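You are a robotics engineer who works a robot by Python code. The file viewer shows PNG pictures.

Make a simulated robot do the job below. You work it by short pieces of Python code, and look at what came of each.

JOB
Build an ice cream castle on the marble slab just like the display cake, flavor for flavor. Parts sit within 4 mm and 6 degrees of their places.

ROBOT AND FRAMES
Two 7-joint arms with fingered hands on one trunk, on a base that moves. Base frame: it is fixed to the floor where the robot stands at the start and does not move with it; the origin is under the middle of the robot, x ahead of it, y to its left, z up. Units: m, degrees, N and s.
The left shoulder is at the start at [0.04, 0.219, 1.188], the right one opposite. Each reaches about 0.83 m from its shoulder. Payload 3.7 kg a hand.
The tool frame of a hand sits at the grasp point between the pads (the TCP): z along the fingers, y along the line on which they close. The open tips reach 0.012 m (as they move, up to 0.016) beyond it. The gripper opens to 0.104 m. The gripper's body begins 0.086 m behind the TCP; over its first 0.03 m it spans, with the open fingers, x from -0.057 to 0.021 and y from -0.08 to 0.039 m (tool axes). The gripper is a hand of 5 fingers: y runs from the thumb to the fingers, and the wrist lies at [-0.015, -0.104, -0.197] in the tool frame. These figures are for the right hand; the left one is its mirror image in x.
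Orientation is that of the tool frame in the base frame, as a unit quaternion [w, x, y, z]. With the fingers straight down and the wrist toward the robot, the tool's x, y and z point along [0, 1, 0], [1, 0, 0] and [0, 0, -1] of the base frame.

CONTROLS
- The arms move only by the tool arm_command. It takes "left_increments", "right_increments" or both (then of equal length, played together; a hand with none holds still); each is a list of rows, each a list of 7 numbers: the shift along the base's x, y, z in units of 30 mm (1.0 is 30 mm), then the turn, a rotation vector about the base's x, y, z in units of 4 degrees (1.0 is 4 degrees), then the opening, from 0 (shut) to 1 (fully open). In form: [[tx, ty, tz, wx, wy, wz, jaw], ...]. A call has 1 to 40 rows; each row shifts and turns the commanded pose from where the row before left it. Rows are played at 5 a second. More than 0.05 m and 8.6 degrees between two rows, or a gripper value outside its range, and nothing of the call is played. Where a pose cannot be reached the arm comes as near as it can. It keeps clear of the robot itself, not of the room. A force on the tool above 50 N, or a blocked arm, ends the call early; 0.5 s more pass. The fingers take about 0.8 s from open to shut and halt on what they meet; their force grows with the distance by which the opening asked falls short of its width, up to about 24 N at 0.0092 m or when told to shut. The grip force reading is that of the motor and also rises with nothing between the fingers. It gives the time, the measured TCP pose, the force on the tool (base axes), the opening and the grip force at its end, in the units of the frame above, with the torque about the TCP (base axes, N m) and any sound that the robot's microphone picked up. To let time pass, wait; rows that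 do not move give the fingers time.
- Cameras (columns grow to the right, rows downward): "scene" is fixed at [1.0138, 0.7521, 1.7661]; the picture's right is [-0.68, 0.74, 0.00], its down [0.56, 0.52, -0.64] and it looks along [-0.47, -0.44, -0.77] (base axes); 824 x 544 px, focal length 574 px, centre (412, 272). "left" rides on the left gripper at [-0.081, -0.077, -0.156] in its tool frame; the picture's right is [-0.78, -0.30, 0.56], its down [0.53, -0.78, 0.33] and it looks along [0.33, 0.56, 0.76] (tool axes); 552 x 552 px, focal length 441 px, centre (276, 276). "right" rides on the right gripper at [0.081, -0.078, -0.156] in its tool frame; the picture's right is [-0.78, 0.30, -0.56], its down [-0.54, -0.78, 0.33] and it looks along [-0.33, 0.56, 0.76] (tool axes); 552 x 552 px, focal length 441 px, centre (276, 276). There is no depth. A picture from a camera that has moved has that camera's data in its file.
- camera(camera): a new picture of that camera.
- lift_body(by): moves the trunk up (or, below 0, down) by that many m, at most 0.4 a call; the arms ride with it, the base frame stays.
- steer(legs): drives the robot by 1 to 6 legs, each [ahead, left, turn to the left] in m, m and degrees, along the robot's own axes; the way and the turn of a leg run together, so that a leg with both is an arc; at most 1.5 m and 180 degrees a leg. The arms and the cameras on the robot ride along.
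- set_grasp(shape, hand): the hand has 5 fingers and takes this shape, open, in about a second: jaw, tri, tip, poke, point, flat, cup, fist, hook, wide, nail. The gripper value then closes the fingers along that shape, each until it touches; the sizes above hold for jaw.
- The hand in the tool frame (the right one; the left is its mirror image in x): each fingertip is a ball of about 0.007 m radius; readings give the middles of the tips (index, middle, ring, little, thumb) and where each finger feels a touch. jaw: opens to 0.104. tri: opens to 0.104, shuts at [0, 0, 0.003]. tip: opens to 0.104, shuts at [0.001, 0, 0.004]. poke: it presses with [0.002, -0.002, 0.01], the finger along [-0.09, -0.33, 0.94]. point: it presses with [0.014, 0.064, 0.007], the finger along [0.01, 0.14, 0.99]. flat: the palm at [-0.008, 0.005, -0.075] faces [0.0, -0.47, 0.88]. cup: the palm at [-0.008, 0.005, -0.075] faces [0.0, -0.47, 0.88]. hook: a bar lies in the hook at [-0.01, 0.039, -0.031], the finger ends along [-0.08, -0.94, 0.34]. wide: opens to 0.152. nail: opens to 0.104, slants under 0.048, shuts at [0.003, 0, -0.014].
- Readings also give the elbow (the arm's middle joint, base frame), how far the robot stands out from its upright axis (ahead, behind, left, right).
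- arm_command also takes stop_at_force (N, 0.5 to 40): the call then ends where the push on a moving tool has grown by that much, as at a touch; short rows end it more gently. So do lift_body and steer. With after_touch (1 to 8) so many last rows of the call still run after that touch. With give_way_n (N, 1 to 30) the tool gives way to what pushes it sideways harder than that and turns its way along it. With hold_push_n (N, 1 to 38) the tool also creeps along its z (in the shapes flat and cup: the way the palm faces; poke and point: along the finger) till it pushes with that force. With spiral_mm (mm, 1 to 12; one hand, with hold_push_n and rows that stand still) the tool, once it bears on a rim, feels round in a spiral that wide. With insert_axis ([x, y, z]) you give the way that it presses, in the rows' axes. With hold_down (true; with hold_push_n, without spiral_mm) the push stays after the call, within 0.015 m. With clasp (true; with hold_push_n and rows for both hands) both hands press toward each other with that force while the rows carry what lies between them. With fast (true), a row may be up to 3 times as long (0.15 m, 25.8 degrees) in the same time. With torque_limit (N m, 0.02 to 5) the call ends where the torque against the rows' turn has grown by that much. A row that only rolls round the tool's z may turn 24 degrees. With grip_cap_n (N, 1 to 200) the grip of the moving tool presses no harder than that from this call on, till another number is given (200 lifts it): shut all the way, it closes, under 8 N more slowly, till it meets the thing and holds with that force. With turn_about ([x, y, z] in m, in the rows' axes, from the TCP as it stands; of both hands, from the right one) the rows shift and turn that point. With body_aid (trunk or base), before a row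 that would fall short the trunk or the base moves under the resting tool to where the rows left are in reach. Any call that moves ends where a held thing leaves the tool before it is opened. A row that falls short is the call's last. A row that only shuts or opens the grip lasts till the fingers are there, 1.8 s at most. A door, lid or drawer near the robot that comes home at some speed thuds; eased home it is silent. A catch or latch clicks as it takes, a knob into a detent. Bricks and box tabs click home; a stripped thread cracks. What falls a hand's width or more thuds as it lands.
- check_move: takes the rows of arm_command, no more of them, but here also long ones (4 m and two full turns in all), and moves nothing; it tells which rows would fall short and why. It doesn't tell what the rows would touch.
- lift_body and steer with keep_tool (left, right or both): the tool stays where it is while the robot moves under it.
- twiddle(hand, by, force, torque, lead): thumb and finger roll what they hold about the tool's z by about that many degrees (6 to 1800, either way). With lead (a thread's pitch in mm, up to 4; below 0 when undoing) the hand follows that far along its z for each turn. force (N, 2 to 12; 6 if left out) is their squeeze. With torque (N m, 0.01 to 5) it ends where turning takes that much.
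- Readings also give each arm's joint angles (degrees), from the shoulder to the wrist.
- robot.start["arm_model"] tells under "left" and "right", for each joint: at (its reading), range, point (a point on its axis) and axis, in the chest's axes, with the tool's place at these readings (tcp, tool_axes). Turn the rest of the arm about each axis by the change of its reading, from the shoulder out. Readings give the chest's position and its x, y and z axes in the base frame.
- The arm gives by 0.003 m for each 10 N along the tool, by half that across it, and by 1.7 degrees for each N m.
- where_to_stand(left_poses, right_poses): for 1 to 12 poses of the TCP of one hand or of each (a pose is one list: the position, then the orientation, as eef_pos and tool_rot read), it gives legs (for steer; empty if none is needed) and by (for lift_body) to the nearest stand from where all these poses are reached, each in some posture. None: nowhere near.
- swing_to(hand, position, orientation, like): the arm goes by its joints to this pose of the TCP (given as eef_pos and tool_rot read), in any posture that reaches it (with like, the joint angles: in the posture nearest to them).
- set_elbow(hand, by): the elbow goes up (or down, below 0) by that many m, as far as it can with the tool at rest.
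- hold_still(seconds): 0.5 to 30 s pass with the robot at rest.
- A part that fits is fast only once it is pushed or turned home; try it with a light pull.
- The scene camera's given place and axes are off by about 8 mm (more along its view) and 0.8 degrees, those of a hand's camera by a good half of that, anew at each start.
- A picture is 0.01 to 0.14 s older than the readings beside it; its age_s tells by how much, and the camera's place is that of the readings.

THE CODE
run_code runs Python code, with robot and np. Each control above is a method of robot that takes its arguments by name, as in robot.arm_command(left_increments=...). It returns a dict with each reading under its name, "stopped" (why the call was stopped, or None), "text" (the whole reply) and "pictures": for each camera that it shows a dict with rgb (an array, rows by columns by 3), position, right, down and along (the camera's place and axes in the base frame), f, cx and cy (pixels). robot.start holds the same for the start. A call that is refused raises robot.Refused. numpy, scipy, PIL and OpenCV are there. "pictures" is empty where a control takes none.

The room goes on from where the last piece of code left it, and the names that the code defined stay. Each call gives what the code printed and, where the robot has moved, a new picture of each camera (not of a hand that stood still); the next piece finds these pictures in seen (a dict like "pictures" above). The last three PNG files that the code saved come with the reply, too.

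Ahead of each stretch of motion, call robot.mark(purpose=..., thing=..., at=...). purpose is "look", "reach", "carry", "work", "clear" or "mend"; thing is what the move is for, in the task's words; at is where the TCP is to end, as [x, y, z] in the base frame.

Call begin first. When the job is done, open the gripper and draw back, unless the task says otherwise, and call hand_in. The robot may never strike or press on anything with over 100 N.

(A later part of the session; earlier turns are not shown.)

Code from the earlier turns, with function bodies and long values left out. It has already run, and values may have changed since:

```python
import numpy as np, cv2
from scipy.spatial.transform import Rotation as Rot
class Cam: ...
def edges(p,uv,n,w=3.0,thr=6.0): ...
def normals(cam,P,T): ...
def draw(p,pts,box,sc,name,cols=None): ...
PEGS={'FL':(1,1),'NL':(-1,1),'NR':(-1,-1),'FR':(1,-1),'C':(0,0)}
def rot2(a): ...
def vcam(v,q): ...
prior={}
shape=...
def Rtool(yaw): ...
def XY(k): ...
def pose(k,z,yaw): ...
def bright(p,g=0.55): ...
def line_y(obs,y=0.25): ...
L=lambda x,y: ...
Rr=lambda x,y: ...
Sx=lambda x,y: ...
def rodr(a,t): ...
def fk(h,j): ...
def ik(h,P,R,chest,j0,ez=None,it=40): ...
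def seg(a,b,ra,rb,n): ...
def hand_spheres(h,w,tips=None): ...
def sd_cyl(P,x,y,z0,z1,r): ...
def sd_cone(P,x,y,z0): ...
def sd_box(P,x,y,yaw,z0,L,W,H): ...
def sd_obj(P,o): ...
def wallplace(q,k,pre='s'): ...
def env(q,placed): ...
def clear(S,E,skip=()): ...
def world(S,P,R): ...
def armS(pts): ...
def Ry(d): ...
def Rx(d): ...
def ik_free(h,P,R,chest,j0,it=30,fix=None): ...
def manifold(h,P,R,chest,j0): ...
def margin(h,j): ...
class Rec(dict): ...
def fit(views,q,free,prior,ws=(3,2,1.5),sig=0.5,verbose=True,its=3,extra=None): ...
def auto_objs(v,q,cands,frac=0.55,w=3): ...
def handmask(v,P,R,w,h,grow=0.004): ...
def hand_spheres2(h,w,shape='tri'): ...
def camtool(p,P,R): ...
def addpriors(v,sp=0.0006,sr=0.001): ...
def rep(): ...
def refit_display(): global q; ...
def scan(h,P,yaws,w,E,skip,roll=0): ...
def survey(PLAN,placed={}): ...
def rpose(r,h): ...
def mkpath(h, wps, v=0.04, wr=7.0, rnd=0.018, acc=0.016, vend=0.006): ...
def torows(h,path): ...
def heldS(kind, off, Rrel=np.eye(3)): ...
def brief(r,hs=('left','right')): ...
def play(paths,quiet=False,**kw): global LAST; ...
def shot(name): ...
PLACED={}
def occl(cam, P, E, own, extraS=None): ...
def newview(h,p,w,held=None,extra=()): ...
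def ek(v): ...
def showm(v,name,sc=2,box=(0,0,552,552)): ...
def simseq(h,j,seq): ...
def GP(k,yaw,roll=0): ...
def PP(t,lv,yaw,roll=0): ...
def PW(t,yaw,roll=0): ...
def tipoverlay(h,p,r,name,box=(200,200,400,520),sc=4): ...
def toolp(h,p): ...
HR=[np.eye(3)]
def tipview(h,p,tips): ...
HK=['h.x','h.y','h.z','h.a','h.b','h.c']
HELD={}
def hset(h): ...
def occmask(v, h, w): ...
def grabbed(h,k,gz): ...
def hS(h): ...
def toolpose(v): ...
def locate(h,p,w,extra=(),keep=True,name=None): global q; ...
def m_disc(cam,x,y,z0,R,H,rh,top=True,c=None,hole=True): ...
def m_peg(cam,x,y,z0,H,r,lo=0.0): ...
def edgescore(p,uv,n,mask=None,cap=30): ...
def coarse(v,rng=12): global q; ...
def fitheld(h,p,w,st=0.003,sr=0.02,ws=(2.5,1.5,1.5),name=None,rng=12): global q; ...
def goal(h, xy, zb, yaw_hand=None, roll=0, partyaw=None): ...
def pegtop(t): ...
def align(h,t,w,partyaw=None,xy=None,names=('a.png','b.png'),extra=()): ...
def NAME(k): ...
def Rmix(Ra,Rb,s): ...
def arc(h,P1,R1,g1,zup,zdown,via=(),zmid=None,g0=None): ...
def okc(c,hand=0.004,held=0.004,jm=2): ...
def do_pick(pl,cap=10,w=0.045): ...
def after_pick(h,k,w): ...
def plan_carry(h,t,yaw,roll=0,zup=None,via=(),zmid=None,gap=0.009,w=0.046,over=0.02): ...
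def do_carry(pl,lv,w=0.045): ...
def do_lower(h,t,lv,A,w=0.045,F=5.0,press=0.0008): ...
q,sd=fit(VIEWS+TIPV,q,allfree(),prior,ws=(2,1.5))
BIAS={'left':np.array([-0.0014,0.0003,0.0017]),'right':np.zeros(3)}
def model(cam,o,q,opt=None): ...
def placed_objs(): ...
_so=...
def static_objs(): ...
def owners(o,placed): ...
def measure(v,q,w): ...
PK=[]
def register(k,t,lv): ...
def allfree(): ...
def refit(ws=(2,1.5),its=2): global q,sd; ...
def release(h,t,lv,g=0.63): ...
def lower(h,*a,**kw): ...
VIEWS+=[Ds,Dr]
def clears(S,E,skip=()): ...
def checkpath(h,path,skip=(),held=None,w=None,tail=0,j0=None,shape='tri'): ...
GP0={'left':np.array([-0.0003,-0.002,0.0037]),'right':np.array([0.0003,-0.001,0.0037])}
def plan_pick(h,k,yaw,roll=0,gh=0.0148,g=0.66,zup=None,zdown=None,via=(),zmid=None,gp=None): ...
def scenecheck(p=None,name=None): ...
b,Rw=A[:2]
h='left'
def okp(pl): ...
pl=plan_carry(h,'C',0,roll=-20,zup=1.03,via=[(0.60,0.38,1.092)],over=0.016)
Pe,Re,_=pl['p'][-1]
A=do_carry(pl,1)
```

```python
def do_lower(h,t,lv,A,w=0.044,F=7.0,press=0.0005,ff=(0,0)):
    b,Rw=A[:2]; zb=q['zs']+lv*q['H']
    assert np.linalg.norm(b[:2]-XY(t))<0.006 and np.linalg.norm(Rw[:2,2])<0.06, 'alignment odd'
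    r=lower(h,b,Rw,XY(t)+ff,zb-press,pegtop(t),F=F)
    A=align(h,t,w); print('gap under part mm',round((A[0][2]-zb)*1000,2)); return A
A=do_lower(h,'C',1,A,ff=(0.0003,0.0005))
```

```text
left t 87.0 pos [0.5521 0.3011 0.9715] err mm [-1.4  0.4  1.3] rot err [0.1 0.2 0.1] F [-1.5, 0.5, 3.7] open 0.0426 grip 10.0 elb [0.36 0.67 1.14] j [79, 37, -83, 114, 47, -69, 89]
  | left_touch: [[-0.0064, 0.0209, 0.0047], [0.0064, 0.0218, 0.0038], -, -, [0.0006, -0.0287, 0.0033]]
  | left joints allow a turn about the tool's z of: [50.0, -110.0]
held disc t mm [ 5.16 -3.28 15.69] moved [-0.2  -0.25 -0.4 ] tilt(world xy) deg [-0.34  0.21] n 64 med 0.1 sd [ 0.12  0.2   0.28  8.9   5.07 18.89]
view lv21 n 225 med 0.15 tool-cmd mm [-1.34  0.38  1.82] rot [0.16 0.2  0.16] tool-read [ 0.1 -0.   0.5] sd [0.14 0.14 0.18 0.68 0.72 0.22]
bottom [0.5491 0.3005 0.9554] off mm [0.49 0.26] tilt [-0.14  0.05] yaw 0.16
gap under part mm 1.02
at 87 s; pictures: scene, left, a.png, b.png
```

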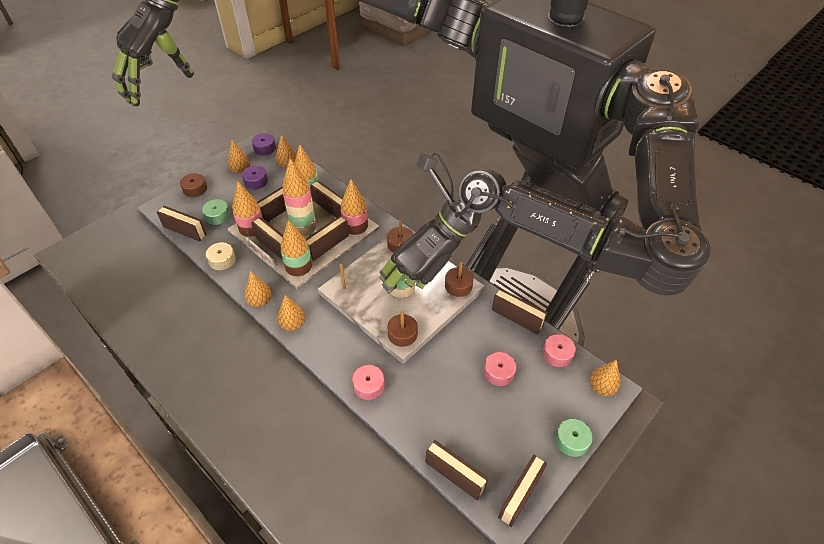

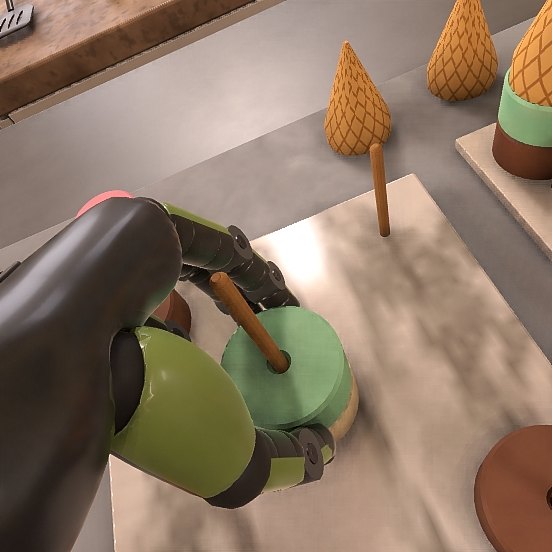

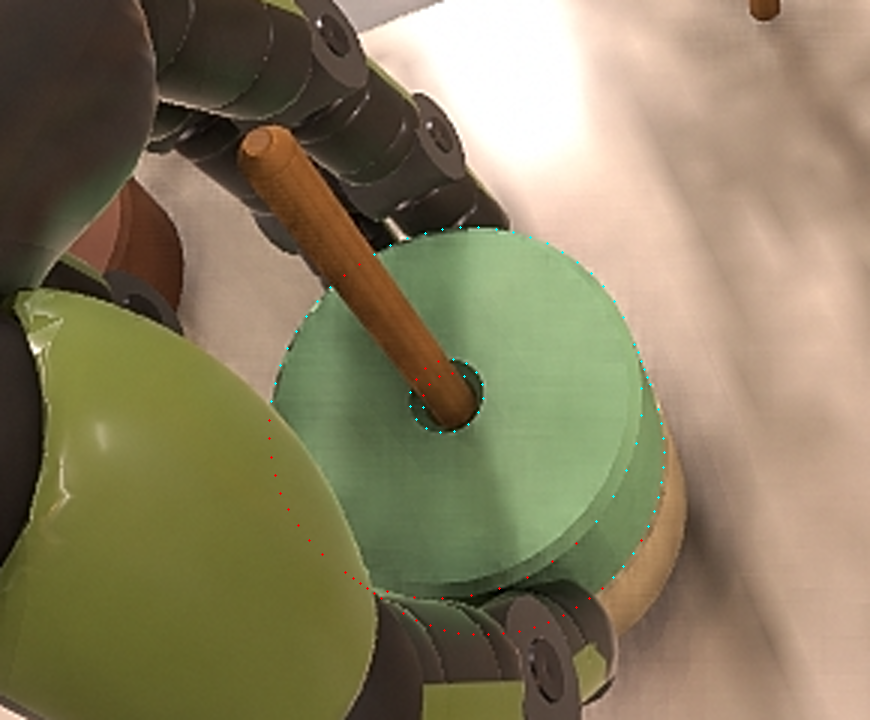

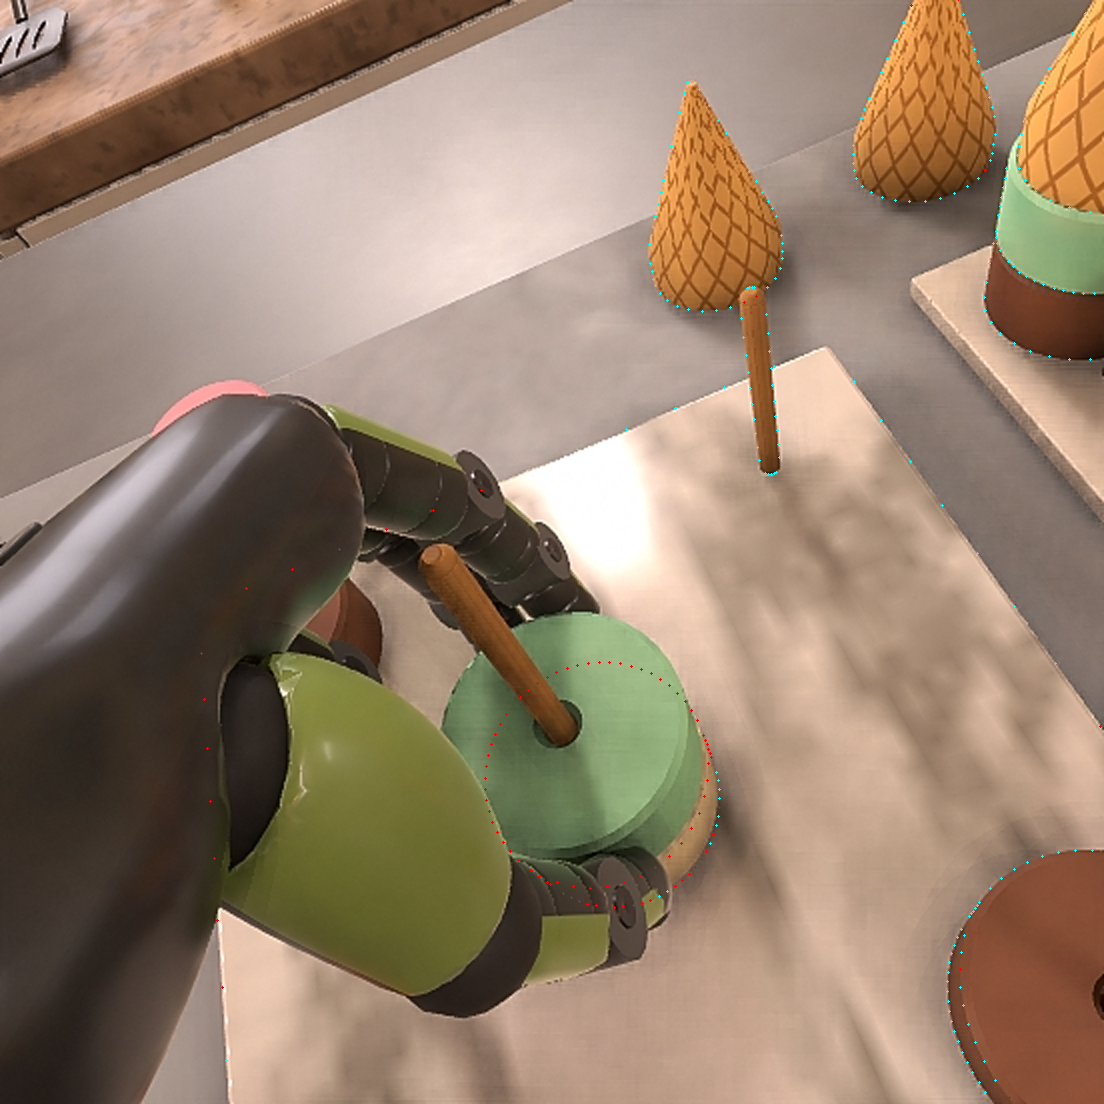

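```python
h='left'; GP0['left']=np.array([-0.0003,-0.0022,0.0037])
release(h,'C',1,0.65); refit()
pl=plan_pick(h,'mintB',-20,zup=1.02,via=[(0.553,0.37,1.06)],zdown=1.0)
assert okp(pl)
v=do_pick(pl)
pl=plan_carry(h,'FL',-30,zup=1.0,via=[(0.615,0.46,1.05)])
assert okc(pl['c'])
A=do_carry(pl,1)
A=do_lower(h,'FL',1,A,press=0.0002)
```

```text
released mintA 0.0702 [-0.5, -0.2, 0.0] t 89.2
fit n 7561 med px 0.159
slab [ 0.5487  0.3004  0.9287 -0.0187  0.0751  0.9113] took 4.4
check left 16 rows; hand: mintA 3@0,vanA 13@0,wallC 17@15; arm: coneE 117@15; other: right 318@15; jmargin 29 elbow [0.2  0.79 1.16] j [75, 73, -81, 85, 93, -47, -11]
own part clr 5.3 | every row is in reach
left t 95.2 pos [0.5846 0.6936 0.9289] err mm [-0.2 -1.1  0.3] rot err [-0.   0.4  0.4] F [0.8, -0.1, 0.1] open 0.0422 grip 10.0 elb [0.2  0.79 1.16] j [73, 74, -78, 87, 91, -48, -9]
  | left_touch: [[-0.0073, 0.0215, 0.0041], [0.0074, 0.0223, 0.0038], -, -, [-0.001, -0.0277, 0.0026]]
  | left joints allow a turn about the tool's z of: [80.0, -180.0]
view lv22 n 77 med 0.1 tool-cmd mm [-1.37 -0.06 -0.57] rot [-0.09  0.41  0.33] tool-read [-1.2  1.1 -0.9] sd [0.14 0.29 0.31 1.16 1.01 0.78]
held disc t mm [-1.17 -2.59 16.7 ] moved [-1.37 -0.96 -0.04] tilt(world xy) deg [-0.37 -0.48] n 80 med 0.15 sd [ 0.12  0.18  0.24  4.75  3.59 20.  ]
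bottom world [0.5805 0.6944 0.9113] was [0.5818 0.6954] 0.9113
check left 14 rows; hand: wallC 24@0,pegFL 26@13,chocB 57@13; arm: coneE 128@0; held: pegFL 11@13,wallC 50@1; other: right 318@0; jmargin 48 elbow [0.36 0.66 1.18] j [87, 36, -79, 90, 73, -65, 26]
left t 99.1 pos [0.6271 0.3735 1.0218] err mm [-2.1 -0.4 -0.7] rot err [0.  0.2 0. ] F [-0.2, 0.3, 0.2] open 0.0422 grip 9.9 elb [0.36 0.67 1.18] j [88, 37, -80, 92, 73, -65, 27]
  | left_touch: [[-0.0075, 0.0217, 0.0041], [0.008, 0.0214, 0.004], -, -, [-0.0008, -0.0279, 0.0032]]
  | left joints allow a turn about the tool's z of: [90.0, -140.0]
held disc t mm [-0.63 -2.58 16.7 ] moved [ 0.54  0.01 -0.  ] tilt(world xy) deg [-0.02 -1.28] n 75 med 0.17 sd [ 0.12  0.18  0.24  5.36  4.82 20.  ]
view lv23 n 211 med 0.18 tool-cmd mm [-1.73  0.35 -1.01] rot [ 0.    0.23 -0.03] tool-read [ 0.4  0.7 -0.3] sd [0.16 0.18 0.16 0.65 0.73 0.31]
bottom [0.6248 0.3749 1.0048] off mm [-0.44  0.76] tilt [ 0.21 -1.29] yaw -10.03
left t 102.0 pos [0.6296 0.3745 0.9723] err mm [-0.   1.   0.2] rot err [ 0.3  0.1 -0.1] F [-0.3, -0.5, -0.1] open 0.0419 grip 9.7 elb [0.35 0.67 1.16] j [82, 38, -82, 92, 69, -59, 28]
  | left_touch: [[-0.0074, 0.022, 0.0041], [0.0059, 0.0206, 0.0043], -, -, [-0.0008, -0.0281, 0.0032]]
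  | left joints allow a turn about the tool's z of: [90.0, -150.0]
held disc t mm [-1.29 -3.01 16.51] moved [-0.66 -0.43 -0.19] tilt(world xy) deg [0.54 0.45] n 68 med 0.13 sd [ 0.11  0.18  0.23  5.43  4.76 19.99]
view lv24 n 166 med 0.22 tool-cmd mm [-1.47  1.06  0.31] rot [ 0.27  0.12 -0.  ] tool-read [-1.5  0.1  0.1] sd [0.13 0.15 0.15 0.67 0.68 0.32]
bottom [0.6248 0.3745 0.956 ] off mm [-0.41  0.44] tilt [0.67 0.18] yaw -10.0
gap under part mm 1.32
at 102 s; pictures: scene, left, a.png, b.png
```

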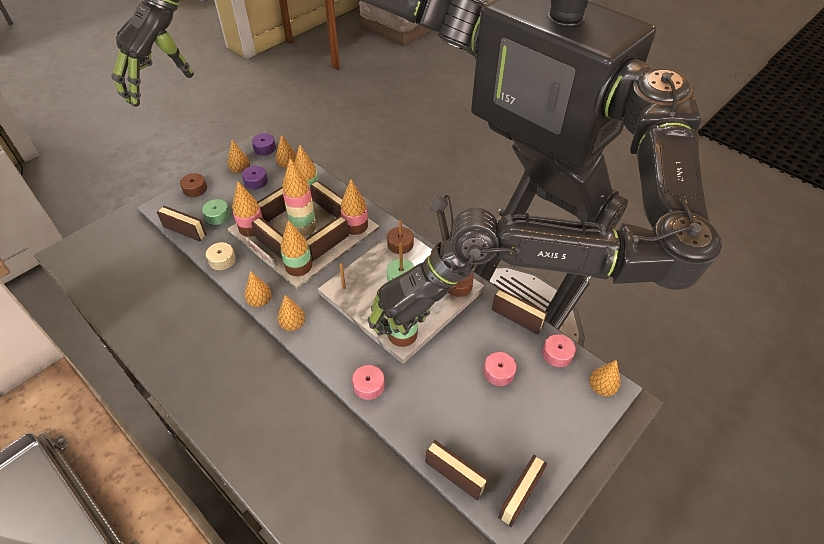

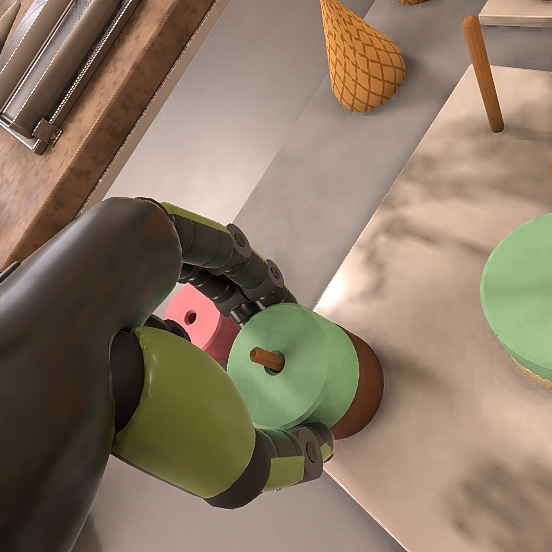

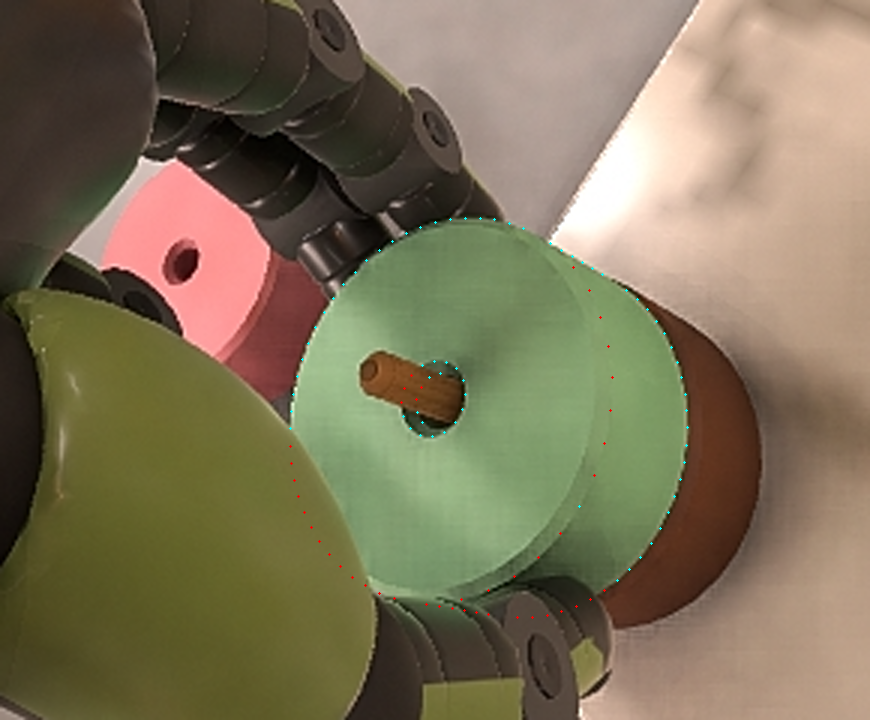

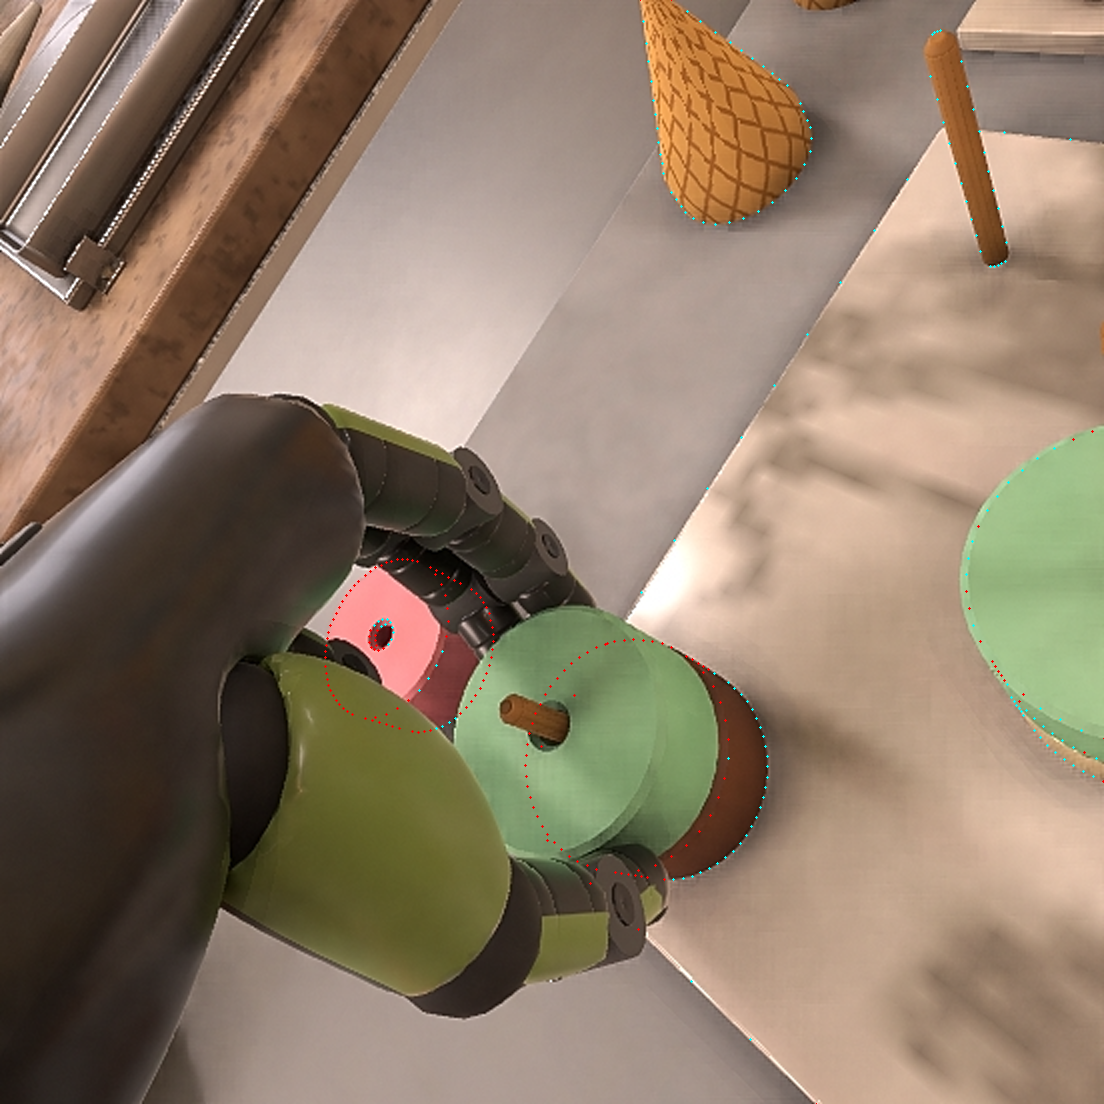

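```python
h='left'; GP0['left']=np.array([-0.0005,-0.0026,0.0037]); BIAS[h]=np.array([-0.0013,0.0002,0.0002])
release(h,'FL',1,0.65)
PK+= [k for k in ['NL0.z','NR0.z','FL0.z','C0.z','C1.z'] if k not in PK]
refit((3,2,1.5)); print({k:round(q[k]*1000,2) for k in PK if k.endswith('.z')})
pl=plan_pick(h,'pinkB',-15,zup=1.03,via=[(0.60,0.44,1.045)],zdown=1.0)
assert okp(pl)
v=do_pick(pl)
pl=plan_carry(h,'NL',-20,zup=1.0,via=[(0.505,0.43,1.047)])
assert okc(pl['c'])
A=do_carry(pl,1)
A=do_lower(h,'NL',1,A,press=0.0003)
```

```text
released mintB 0.068 [0.0, 0.2, -0.2] t 103.3
fit n 8027 med px 0.16
slab [ 0.5488  0.3003  0.9289 -0.0187  0.0752  0.9115] took 7.2
{'NL0.z': np.float64(0.0), 'NR0.z': np.float64(0.48), 'FL0.z': np.float64(0.43), 'C0.z': np.float64(0.4), 'C1.z': np.float64(0.7)}
check left 11 rows; hand: mintB 4@0,chocB 14@0,pegFL 19@0; arm: coneE 121@10; other: right 318@10; jmargin 34 elbow [0.24 0.77 1.15] j [76, 65, -84, 108, 61, -54, 36]
own part clr 4.9 | every row is in reach
left t 108.2 pos [0.5655 0.5384 0.9293] err mm [-0.6  0.2 -0.5] rot err [-0.2  0.3 -0.3] F [0.4, 0.4, 0.3] open 0.0435 grip 10.1 elb [0.25 0.77 1.15] j [77, 65, -84, 109, 62, -54, 37]
  | left_touch: [[-0.0085, 0.0243, 0.0041], [0.0061, 0.0229, 0.004], -, -, [-0.0011, -0.0263, 0.0037]]
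  | left joints allow a turn about the tool's z of: [180.0, -150.0]
view lv25 n 60 med 0.19 tool-cmd mm [-0.21  0.29 -1.3 ] rot [-0.25  0.31 -0.05] tool-read [ 0.4  0.1 -0.8] sd [0.25 0.33 0.37 1.35 1.05 1.01]
held disc t mm [-2.11 -1.55 16.71] moved [-1.34  2.01 -0.32] tilt(world xy) deg [-0.49 -0.44] n 82 med 0.1 sd [ 0.11  0.16  0.22  4.38  3.52 20.  ]
bottom world [0.5637 0.5368 0.9118] was [0.5621 0.5386] 0.9115
check left 10 rows; hand: pegNL 27@9,pinkC 46@0,pegC 52@9; arm: coneE 130@0; held: pegNL 11@9,chocA 51@9; other: right 305@9; jmargin 15 elbow [0.32 0.71 1.18] j [89, 48, -81, 129, 63, -79, 62]
left t 110.7 pos [0.4769 0.3775 1.0245] err mm [-1.3 -0.7  0.9] rot err [0.1 0.4 0.2] F [-0.4, -0.3, -0.6] open 0.0436 grip 10.1 elb [0.33 0.71 1.19] j [89, 48, -81, 129, 63, -79, 63]
  | left_touch: [[-0.0083, 0.0238, 0.0048], [0.0066, 0.0229, 0.0041], -, -, [-0.0007, -0.0261, 0.0026]]
  | left joints allow a turn about the tool's z of: [220.0, -140.0]
held disc t mm [-2.12 -1.47 16.73] moved [-0.01  0.09  0.02] tilt(world xy) deg [-0.21 -0.31] n 81 med 0.14 sd [ 0.11  0.16  0.23  4.62  3.73 20.  ]
view lv26 n 378 med 0.27 tool-cmd mm [-2.41 -0.5   0.29] rot [0.06 0.29 0.27] tool-read [-1.1  0.2 -0.6] sd [0.14 0.13 0.14 0.49 0.58 0.29]
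bottom [0.4734 0.3761 1.0072] off mm [-1.66 -0.78] tilt [ 0.08 -0.37] yaw -4.73
left t 113.6 pos [0.4771 0.3777 0.9729] err mm [-2.7 -1.4  2. ] rot err [0.2 0.1 0.2] F [0.3, 0.2, 1.1] open 0.0434 grip 9.8 elb [0.32 0.72 1.16] j [82, 49, -84, 130, 53, -75, 65]
  | left_touch: [[-0.0089, 0.0243, 0.0041], [0.0061, 0.0236, 0.0035], -, -, [-0.0006, -0.0268, 0.0031]]
  | left joints allow a turn about the tool's z of: [220.0, -110.0]
held disc t mm [-2.42 -1.65 16.75] moved [-0.29 -0.18  0.03] tilt(world xy) deg [0.01 0.03] n 74 med 0.14 sd [ 0.11  0.18  0.25  4.74  3.81 20.  ]
view lv27 n 341 med 0.3 tool-cmd mm [-1.8  -0.14  1.17] rot [0.09 0.17 0.28] tool-read [ 0.9  1.3 -0.8] sd [0.09 0.12 0.12 0.46 0.49 0.35]
bottom [0.4755 0.377  0.9554] off mm [0.38 0.14] tilt [ 0.18 -0.05] yaw -4.72
gap under part mm 0.56
at 114 s; pictures: scene, left, a.png, b.png
```

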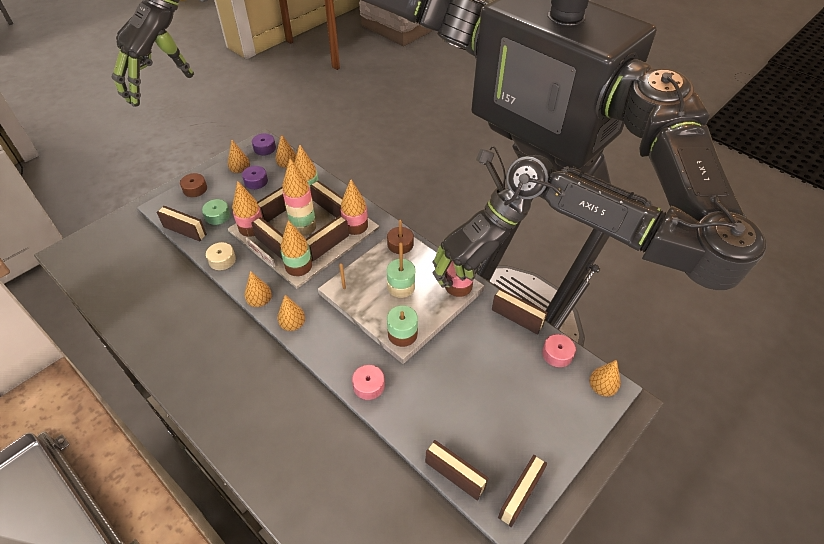

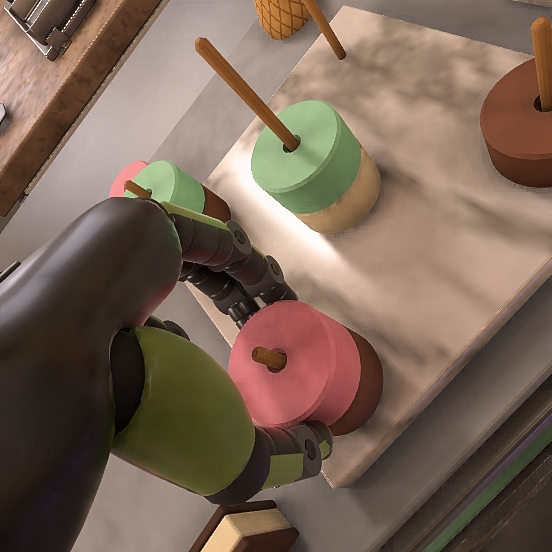

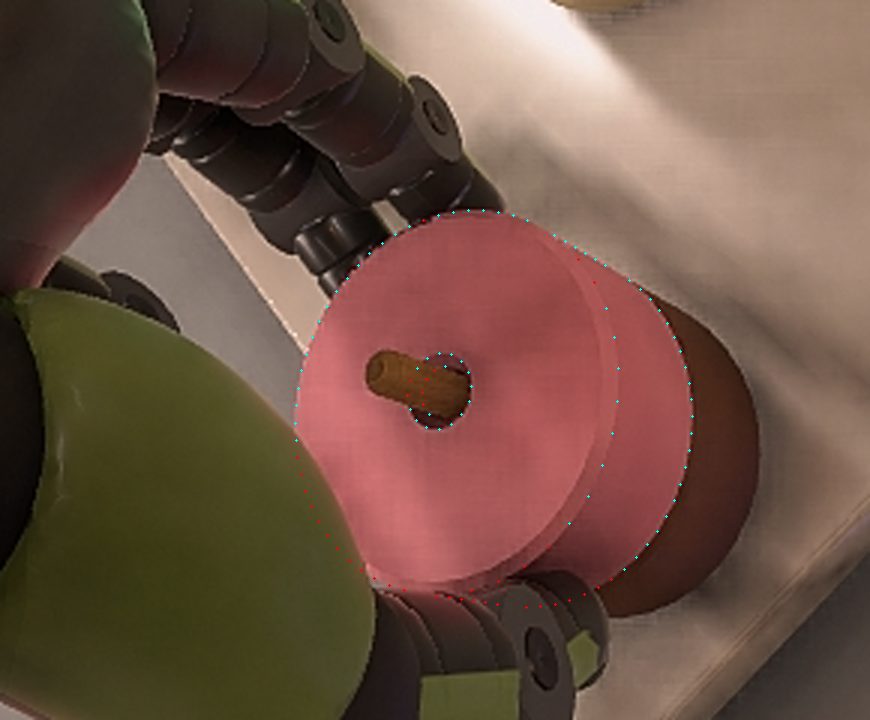

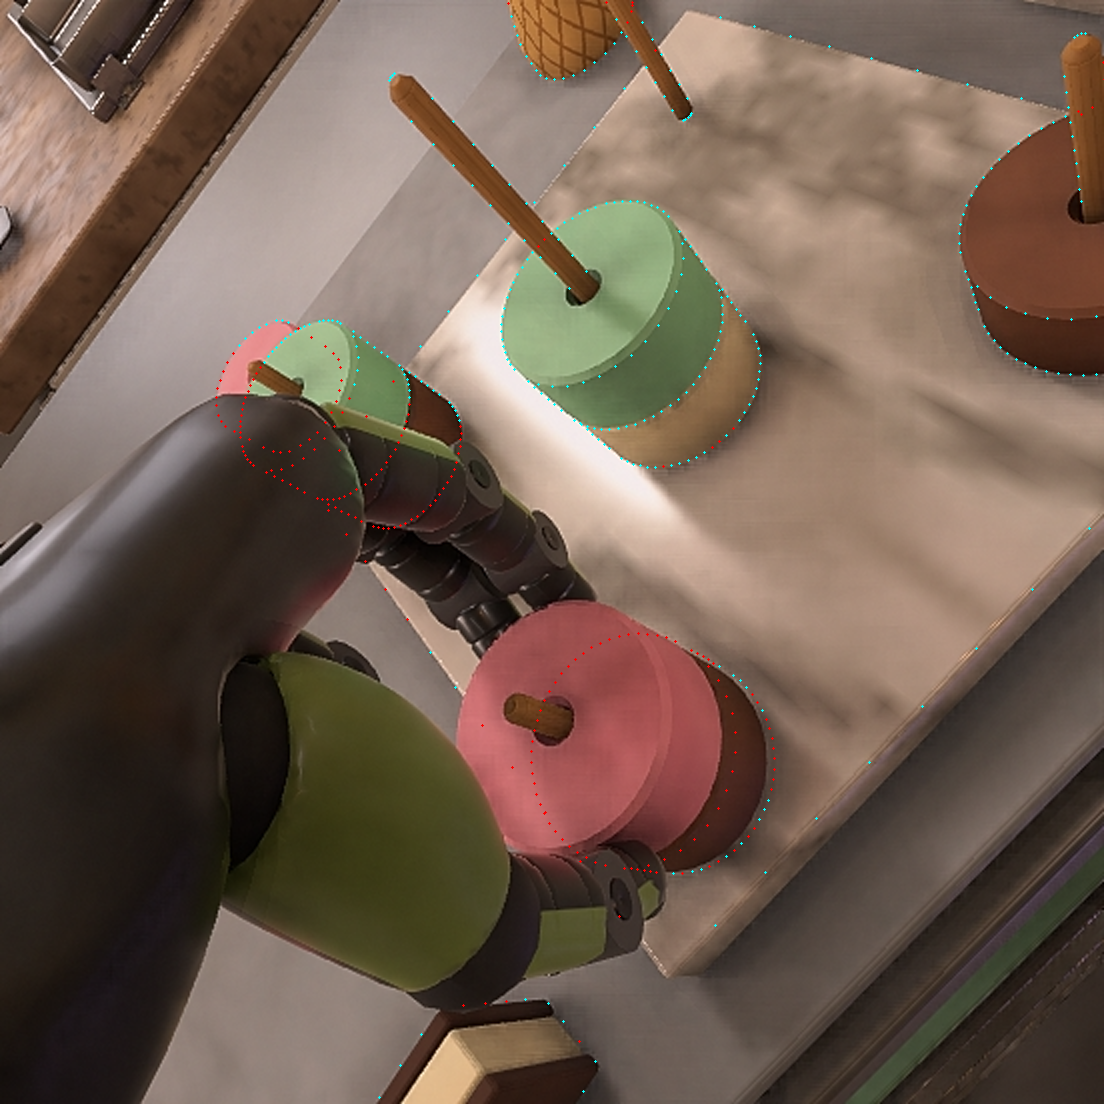

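```python
h='left'; BIAS[h]=np.array([-0.001,0.0,0.0003]); GP0['left']=np.array([-0.001,-0.002,0.0037])
release(h,'NL',1,0.65)
q['NL0.x'],q['NL0.y']=XY('NL')
refit((3,2,1.5)); print({k[:-2]:np.round((np.array([q[k],q[k[:-1]+'y']])-XY(k[:-3]))*1000,1).tolist() for k in PK if k.endswith('.x')})
ya=np.degrees(q['wallC.yaw'])-90; print(XY('wallC'),ya,q['wL'],q['wW'],q['wH'])
for roll in(18,22,26):
    pl=plan_pick(h,'wallC',ya,roll=roll,gh=0.029,g=0.42,zup=1.03,zdown=1.01,zmid=1.05,gp=(0,-0.001,0.0037))
```

```text
released pinkB 0.0688 [-0.7, 1.0, 0.4] t 114.9
fit n 8862 med px 0.156
slab [ 0.5489  0.3002  0.929  -0.0185  0.0752  0.9115] took 7.9
{'NL0': [0.4, 0.4], 'NR0': [0.3, 0.1], 'FL0': [-0.6, -0.0], 'C0': [0.8, -0.1], 'C1': [0.8, 0.2], 'FL1': [0.6, 0.1], 'NL1': [-0.0, 0.2]}
[0.7052 0.6853] -83.1082185747597 0.09419634010907649 0.022508654310676376 0.042780319590745235
check left 16 rows; hand: pinkB 5@0,wallB 13@15,chocA 14@0; arm: coneE 162@15; other: right 309@1; jmargin -185 elbow [0.39 0.59 1.18] j [86, 25, -69, 10, 112, -87, -125]
own part clr 8.9 | left hand would fall short: row 13 (row 13: the arm is stretched; short by 0.011 m and 1.0 degrees; no clear posture reaches the last pose from here; it does with the base 0.1 m ahead and 0.0 to the left; it does with the tool turned by [23.0, -19.0, 6.0] degrees about the base axes; with body_aid the robot looks for a place from which the rows are in reach)
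check left 16 rows; hand: pinkB 5@0,chocA 14@0,wallB 14@15; arm: coneE 150@14; other: right 309@1; jmargin -136 elbow [0.39 0.6  1.17] j [80, 39, -69, 30, 115, -78, -112]
own part clr 8.9 | every row is in reach
check left 16 rows; hand: pinkB 5@0,chocA 14@0,wallB 14@14; arm: coneE 114@15; other: right 309@1; jmargin 15 elbow [0.34 0.68 1.14] j [78, 40, -69, 26, 117, -74, -115]
own part clr 8.9 | every row is in reach
at 115 s; pictures: scene, left
```

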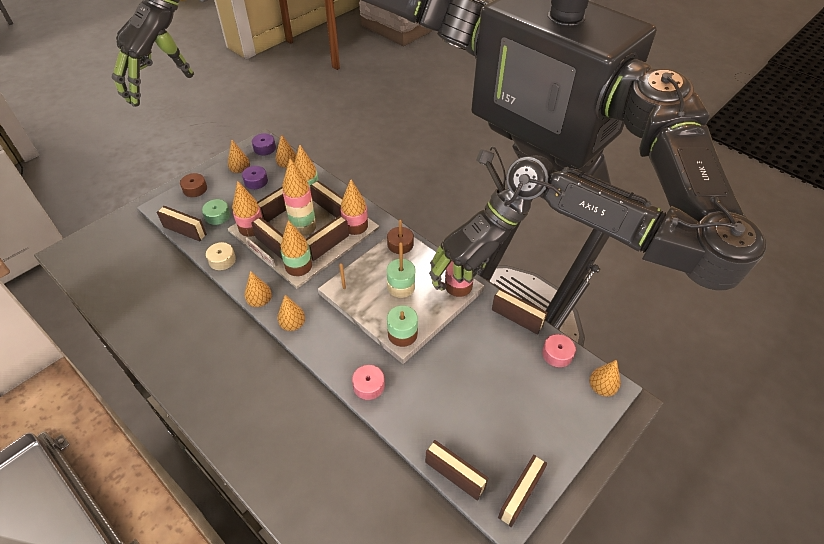

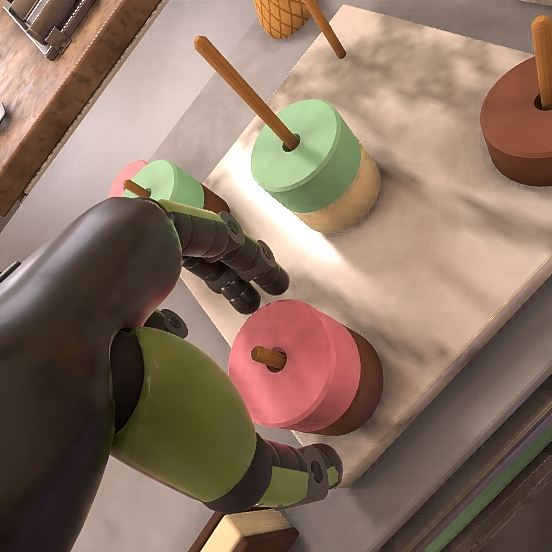

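```python
xy,yw=wallplace(q,'L'); Rr_=Rtool(np.degrees(yw)-90)@Ry(28)
print('at place',sorted((round(1000*d),k) for k,d in clears(world(hand_spheres2(h,0.036),np.r_[xy,q['zs']+0.029]-Rr_@[0,-0.001,0.0037],Rr_),env(q,PLACED)).items())[:5])
pl=plan_pick(h,'wallC',ya,roll=28,gh=0.029,g=0.42,zup=1.03,zdown=1.005,zmid=1.05,gp=(0,-0.001,0.0037))
assert okp(pl)
v=do_pick(pl,w=0.017)
```

```text
at place [(5, 'mintA'), (14, 'vanA'), (17, 'slab'), (21, 'pegC'), (27, 'pinkB')]
check left 16 rows; hand: pinkB 5@0,chocA 14@0,wallB 14@14; arm: coneE 112@15; other: right 309@1; jmargin 15 elbow [0.33 0.69 1.14] j [77, 43, -69, 32, 118, -71, -114]
own part clr 8.9 | every row is in reach
left t 120.2 pos [0.7029 0.6857 0.9446] err mm [-1.7  1.6  1.1] rot err [ 0.  -0.1  0.1] F [0.0, -0.3, 1.0] open 0.0173 grip 10.6 elb [0.32 0.71 1.14] j [76, 46, -67, 37, 116, -70, -111]
  | left_touch: [[-0.0084, 0.0088, 0.0041], [0.0089, 0.0099, 0.004], -, -, [0.0004, -0.0135, 0.0033]]
  | left joints allow a turn about the tool's z of: [10.0, -50.0]
view lv28 n 46 med 0.14 tool-cmd mm [-2.33  1.71  1.45] rot [ 0.06 -0.01  0.26] tool-read [-0.6  0.1  0.3] sd [0.47 0.41 0.41 0.8  1.32 0.97]
held wall t mm [-11.55  -1.86  30.85] moved [ 1.63 -2.76  0.  ] tilt(world xy) deg [-0.3  -0.09] n 51 med 0.19 sd [0.25 0.21 0.48 3.28 4.39 4.63]
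bottom world [0.7063 0.6882 0.9123] was [0.7052 0.6853] 0.9115
at 120 s; pictures: scene, left, a.png
```

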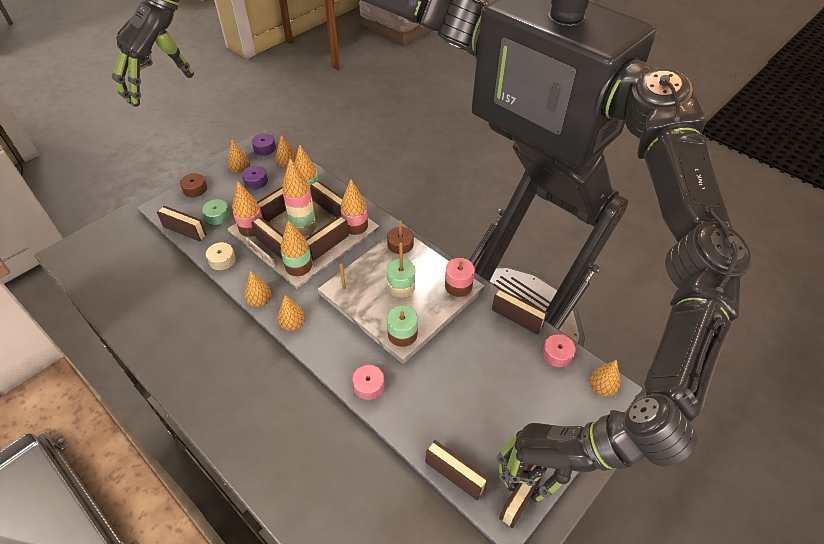

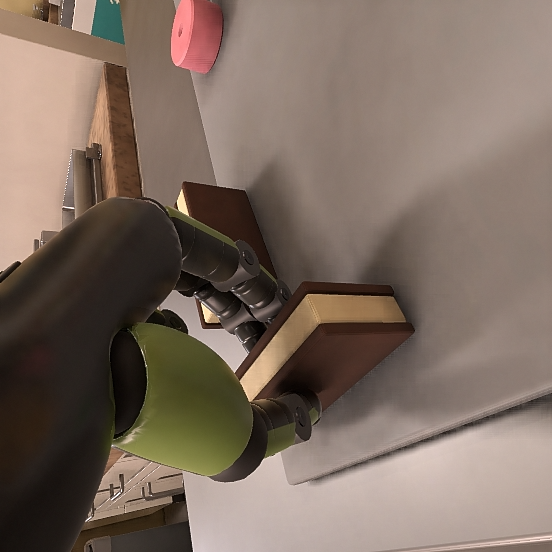

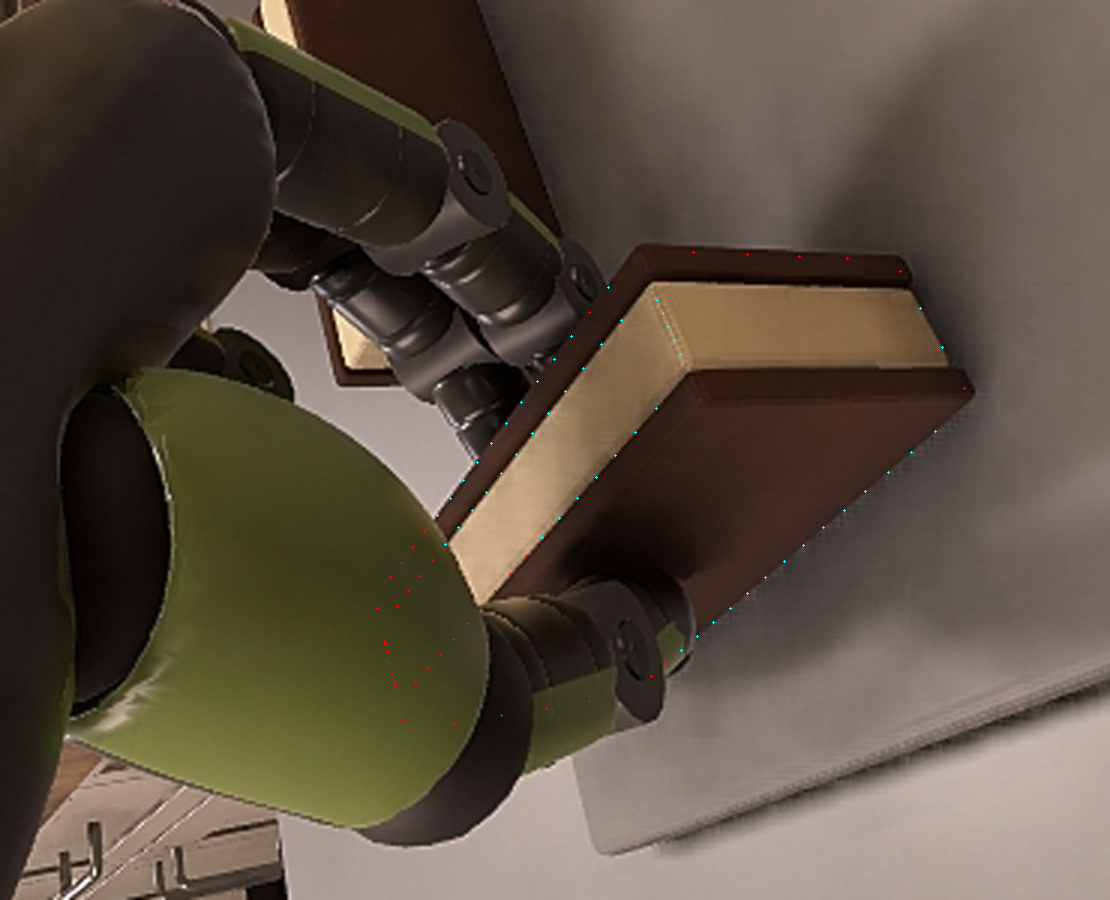

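```python
lib19=r'''
VIS=[None]
def m_wall(c2,q,nl=12,ns=5):
    # c2: camera in the wall's frame (x along, y across, z up from the bottom)
    L,W,H,wc,cL,b=q['wL'],q['wW'],q['wH'],q['wc'],q['cL'],q['wb']; ct,cb=q['cT'],q['cB']; o=c2.t
    boxes=[(np.array([-L/2,wc/2,0]),np.array([L/2,W/2,H]),b),(np.array([-L/2,-W/2,0]),np.array([L/2,-wc/2,H]),b),(np.array([-cL/2,-wc/2,cb]),np.array([cL/2,wc/2,H-ct]),b)]
    PP=[];TT=[];VV=[];ID=[]
    for bi,(lo,hi,r) in enumerate(boxes):
        for ax in range(3):
            a1,a2=[a for a in range(3) if a!=ax]; n=[nl,2 if bi<2 else 4,ns][ax]; s=np.linspace(0.07,0.93,n) if ax==0 else np.linspace(0.3,0.7,n) if ax==1 else np.linspace(0.15,0.85,n)
            for s1 in(-1,1):
                for s2 in(-1,1):
                    P=np.zeros((n,3)); P[:,ax]=lo[ax]+(hi[ax]-lo[ax])*s; P[:,a1]=hi[a1] if s1>0 else lo[a1]; P[:,a2]=hi[a2] if s2>0 else lo[a2]
                    d1=s1*(o[a1]-P[0,a1]); d2=s2*(o[a2]-P[0,a2]); junction=bi==2 and ax!=1
                    if junction:
                        # cream meets the far biscuit
                        sy,dy,dn=(s1,d1,d2) if a1==1 else (s2,d2,d1); vis=dy<0 and dn>0
                    else:
                        vis=(d1>0)!=(d2>0); m=np.array([abs(d2),abs(d1)])/np.hypot(d1,d2)
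                        P[:,a1]+=s1*r*(m[0]-1); P[:,a2]+=s2*r*(m[1]-1)
                        if bi<2 and ax!=1:
                            sy,dy=(s1,d1) if a1==1 else (s2,d2); inner=(sy<0)==(bi==0)
                            if inner and dy>0 and (ax==0 and s2>0): pass
                    T=np.zeros((n,3)); T[:,ax]=1; PP.append(P);TT.append(T);VV.append(np.full(n,vis)); ID.append(np.full(n,bi if not junction else 3))
    P=np.vstack(PP);T=np.vstack(TT);V=np.concatenate(VV);ID=np.concatenate(ID); D=o-P; D=np.where(np.abs(D)<1e-9,1e-9,D)
    for bi,(lo,hi,r) in enumerate(boxes):
        t1=(lo+0.0003-P)/D; t2=(hi-0.0003-P)/D; tn=np.minimum(t1,t2).max(1); tf=np.maximum(t1,t2).min(1)
        V&=~((tn<tf)&(tf>0.004)&(ID!=bi))
    VIS[0]=V; return P,T
def wallposed(cam,Rr,t,q,**kw):
    P,T=m_wall(Cam(Rr.T@cam.R,Rr.T@(cam.t-t),cam.f,cam.cx,cam.cy),q,**kw); return P@Rr.T+t,T@Rr.T
if '_model2' not in globals(): _model2=model
def model(cam,o,q,opt=None):
    a=o.split(':'); VIS[0]=None
    if a[0] in('wall','dwall','pwall'):
        n=a[1] if a[0]!='pwall' else 'W'+a[1]; z=q['zt'] if a[0]=='wall' else q['zd'] if a[0]=='dwall' else q['zs']+q[n+'.z']
        Rr=np.eye(3); Rr[:2,:2]=rot2(q[n+'.yaw']); return wallposed(cam,Rr,np.array([q[n+'.x'],q[n+'.y'],z]),q)
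    if a[0]=='hwall':
        return wallposed(cam,Rot.from_rotvec([q['h.a'],q['h.b'],q['h.c']]).as_matrix()@HR[0],np.array([q['h.x'],q['h.y'],q['h.z']]),q,nl=16,ns=8)
    return _model2(cam,o,q)
def measure(v,q,w):
    cam=vcam(v,q); v['m']={}
    for o in v['objs']:
        if o.startswith('wtop'): continue
        P,T=model(cam,o,q); vis=VIS[0]; uv,n=normals(cam,P,T); e,ok=edges(v['p'],uv,n,w)
        if vis is not None: ok&=vis
        mk=v.get('hmask') if o[0]=='h' else v.get('mask')
        if mk is not None:
            H,W=mk.shape; ok&=~mk[np.clip(uv[:,1].astype(int),0,H-1),np.clip(uv[:,0].astype(int),0,W-1)]
        if v.get('E') is not None and o[0]!='h':
            oc=v.setdefault('oc',{})
            if o not in oc or len(oc[o])!=len(P): oc[o]=occl(cam,P,v['E'],owners(o,v.get('placed',{})))
            ok&=~oc[o]
        v['m'][o]=(e,n,ok)
def showm(v,name,sc=2,box=(0,0,552,552)):
    cam=vcam(v,q); a=[np.zeros((0,2))];b=[np.zeros((0,2))]
    for o,(e,n,ok) in v['m'].items():
        uv=cam.proj(model(cam,o,q)[0]); vis=VIS[0] if VIS[0] is not None else np.ones(len(uv),bool)
        if len(uv)==len(ok): a.append(uv[ok]); b.append(uv[~ok&vis])
    return draw(v['p'],[np.vstack(a),np.vstack(b)],box,sc,name,cols=[(0,255,255),(255,0,0)])
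def coarse(v,rng=12):
    global q
    cam=vcam(v,q); t0=np.array([q[k] for k in HK[:3]]); d=t0-cam.t; dist=d@cam.R[:,2]; d/=np.linalg.norm(d); best=(-1,)
    sh=np.array([(a,b) for a in np.arange(-rng,rng+.1,1.0) for b in np.arange(-rng,rng+.1,1.0)])
    for dd in(-0.004,-0.002,0,0.002,0.004):
        qq=dict(q); qq.update(zip(HK[:3],t0+d*dd)); uv,n=normals(cam,*model(cam,v['objs'][0],qq))
        m=v['hmask'][np.clip(uv[:,1].astype(int),0,551),np.clip(uv[:,0].astype(int),0,551)]
        if VIS[0] is not None: m=m|~VIS[0]
        s=edgescore(v['p'],uv[None]+sh[:,None,:],n[None],m[None]); i=s.argmax()
        if s[i]>best[0]: best=(s[i],t0+d*dd+cam.R[:,:2]@sh[i]*dist/cam.f)
    q.update(zip(HK[:3],best[1]))
_so0=_so
def static_objs():
    return [o for o in _so() if not o.startswith('wtop')]+placed_objs()+['dcone:'+k for k in PEGS]+['dwall:dw'+k for k in 'FNLR']+['ddisc:%s:%d'%(k,i) for k in PEGS for i in range(4 if k=='C' else 2) if (k,i)!=('C',0)]
'''
open('vlib19.py','w').write(lib19); exec(lib19)
q.update(wL=0.0955,cL=0.0925,cT=0.0003,cB=0.0,wb=0.001,wW=0.0228,wH=0.043)
for k in('cL','cT','wb'):
    if k not in shape: shape.append(k)
prior.update(cT=(0.0003,0.001),wb=(0.001,0.0005))
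refit((3,2,1.5)); print({k:round(float(q[k])*1000,2) for k in('wL','cL','cT','wb','wW','wH','wc')},{k:round(float(sd[k])*1000,2) for k in('wL','cL','cT','wb')})
pg=v['p']; del PLACED['wallC']; grabbed(h,'wallC',0); P,R=toolpose(v); HELD[h]['t']=R.T@(np.r_[XY('wallC'),q['zt']]-P)
fitheld(h,pg,0.017,name='a.png'); print('bottom world',P+R@HELD[h]['t'],'was',XY('wallC'),q['zt'])
showm([x for x in VIEWS if x['id']=='lv9'][0],'b.png',4,(110,0,410,230))
```

```text
fit n 9295 med px 0.153
slab [ 0.5489  0.3003  0.9291 -0.0186  0.0752  0.9116] took 10.5
{'wL': 94.79, 'cL': 92.87, 'cT': 0.59, 'wb': 1.23, 'wW': 22.86, 'wH': 43.69, 'wc': 12.54} {'wL': 0.11, 'cL': 0.13, 'cT': 0.07, 'wb': 0.15}
held wall t mm [-12.72  -2.08  30.35] moved [ 0.57 -2.98 -0.33] tilt(world xy) deg [-0.19 -0.39] n 77 med 0.32 sd [0.2  0.19 0.42 2.75 4.83 3.81]
bottom world [0.7052 0.6884 0.9121] was [0.7052 0.6854] 0.9115765746074951
at 120 s; pictures: a.png, b.png
```

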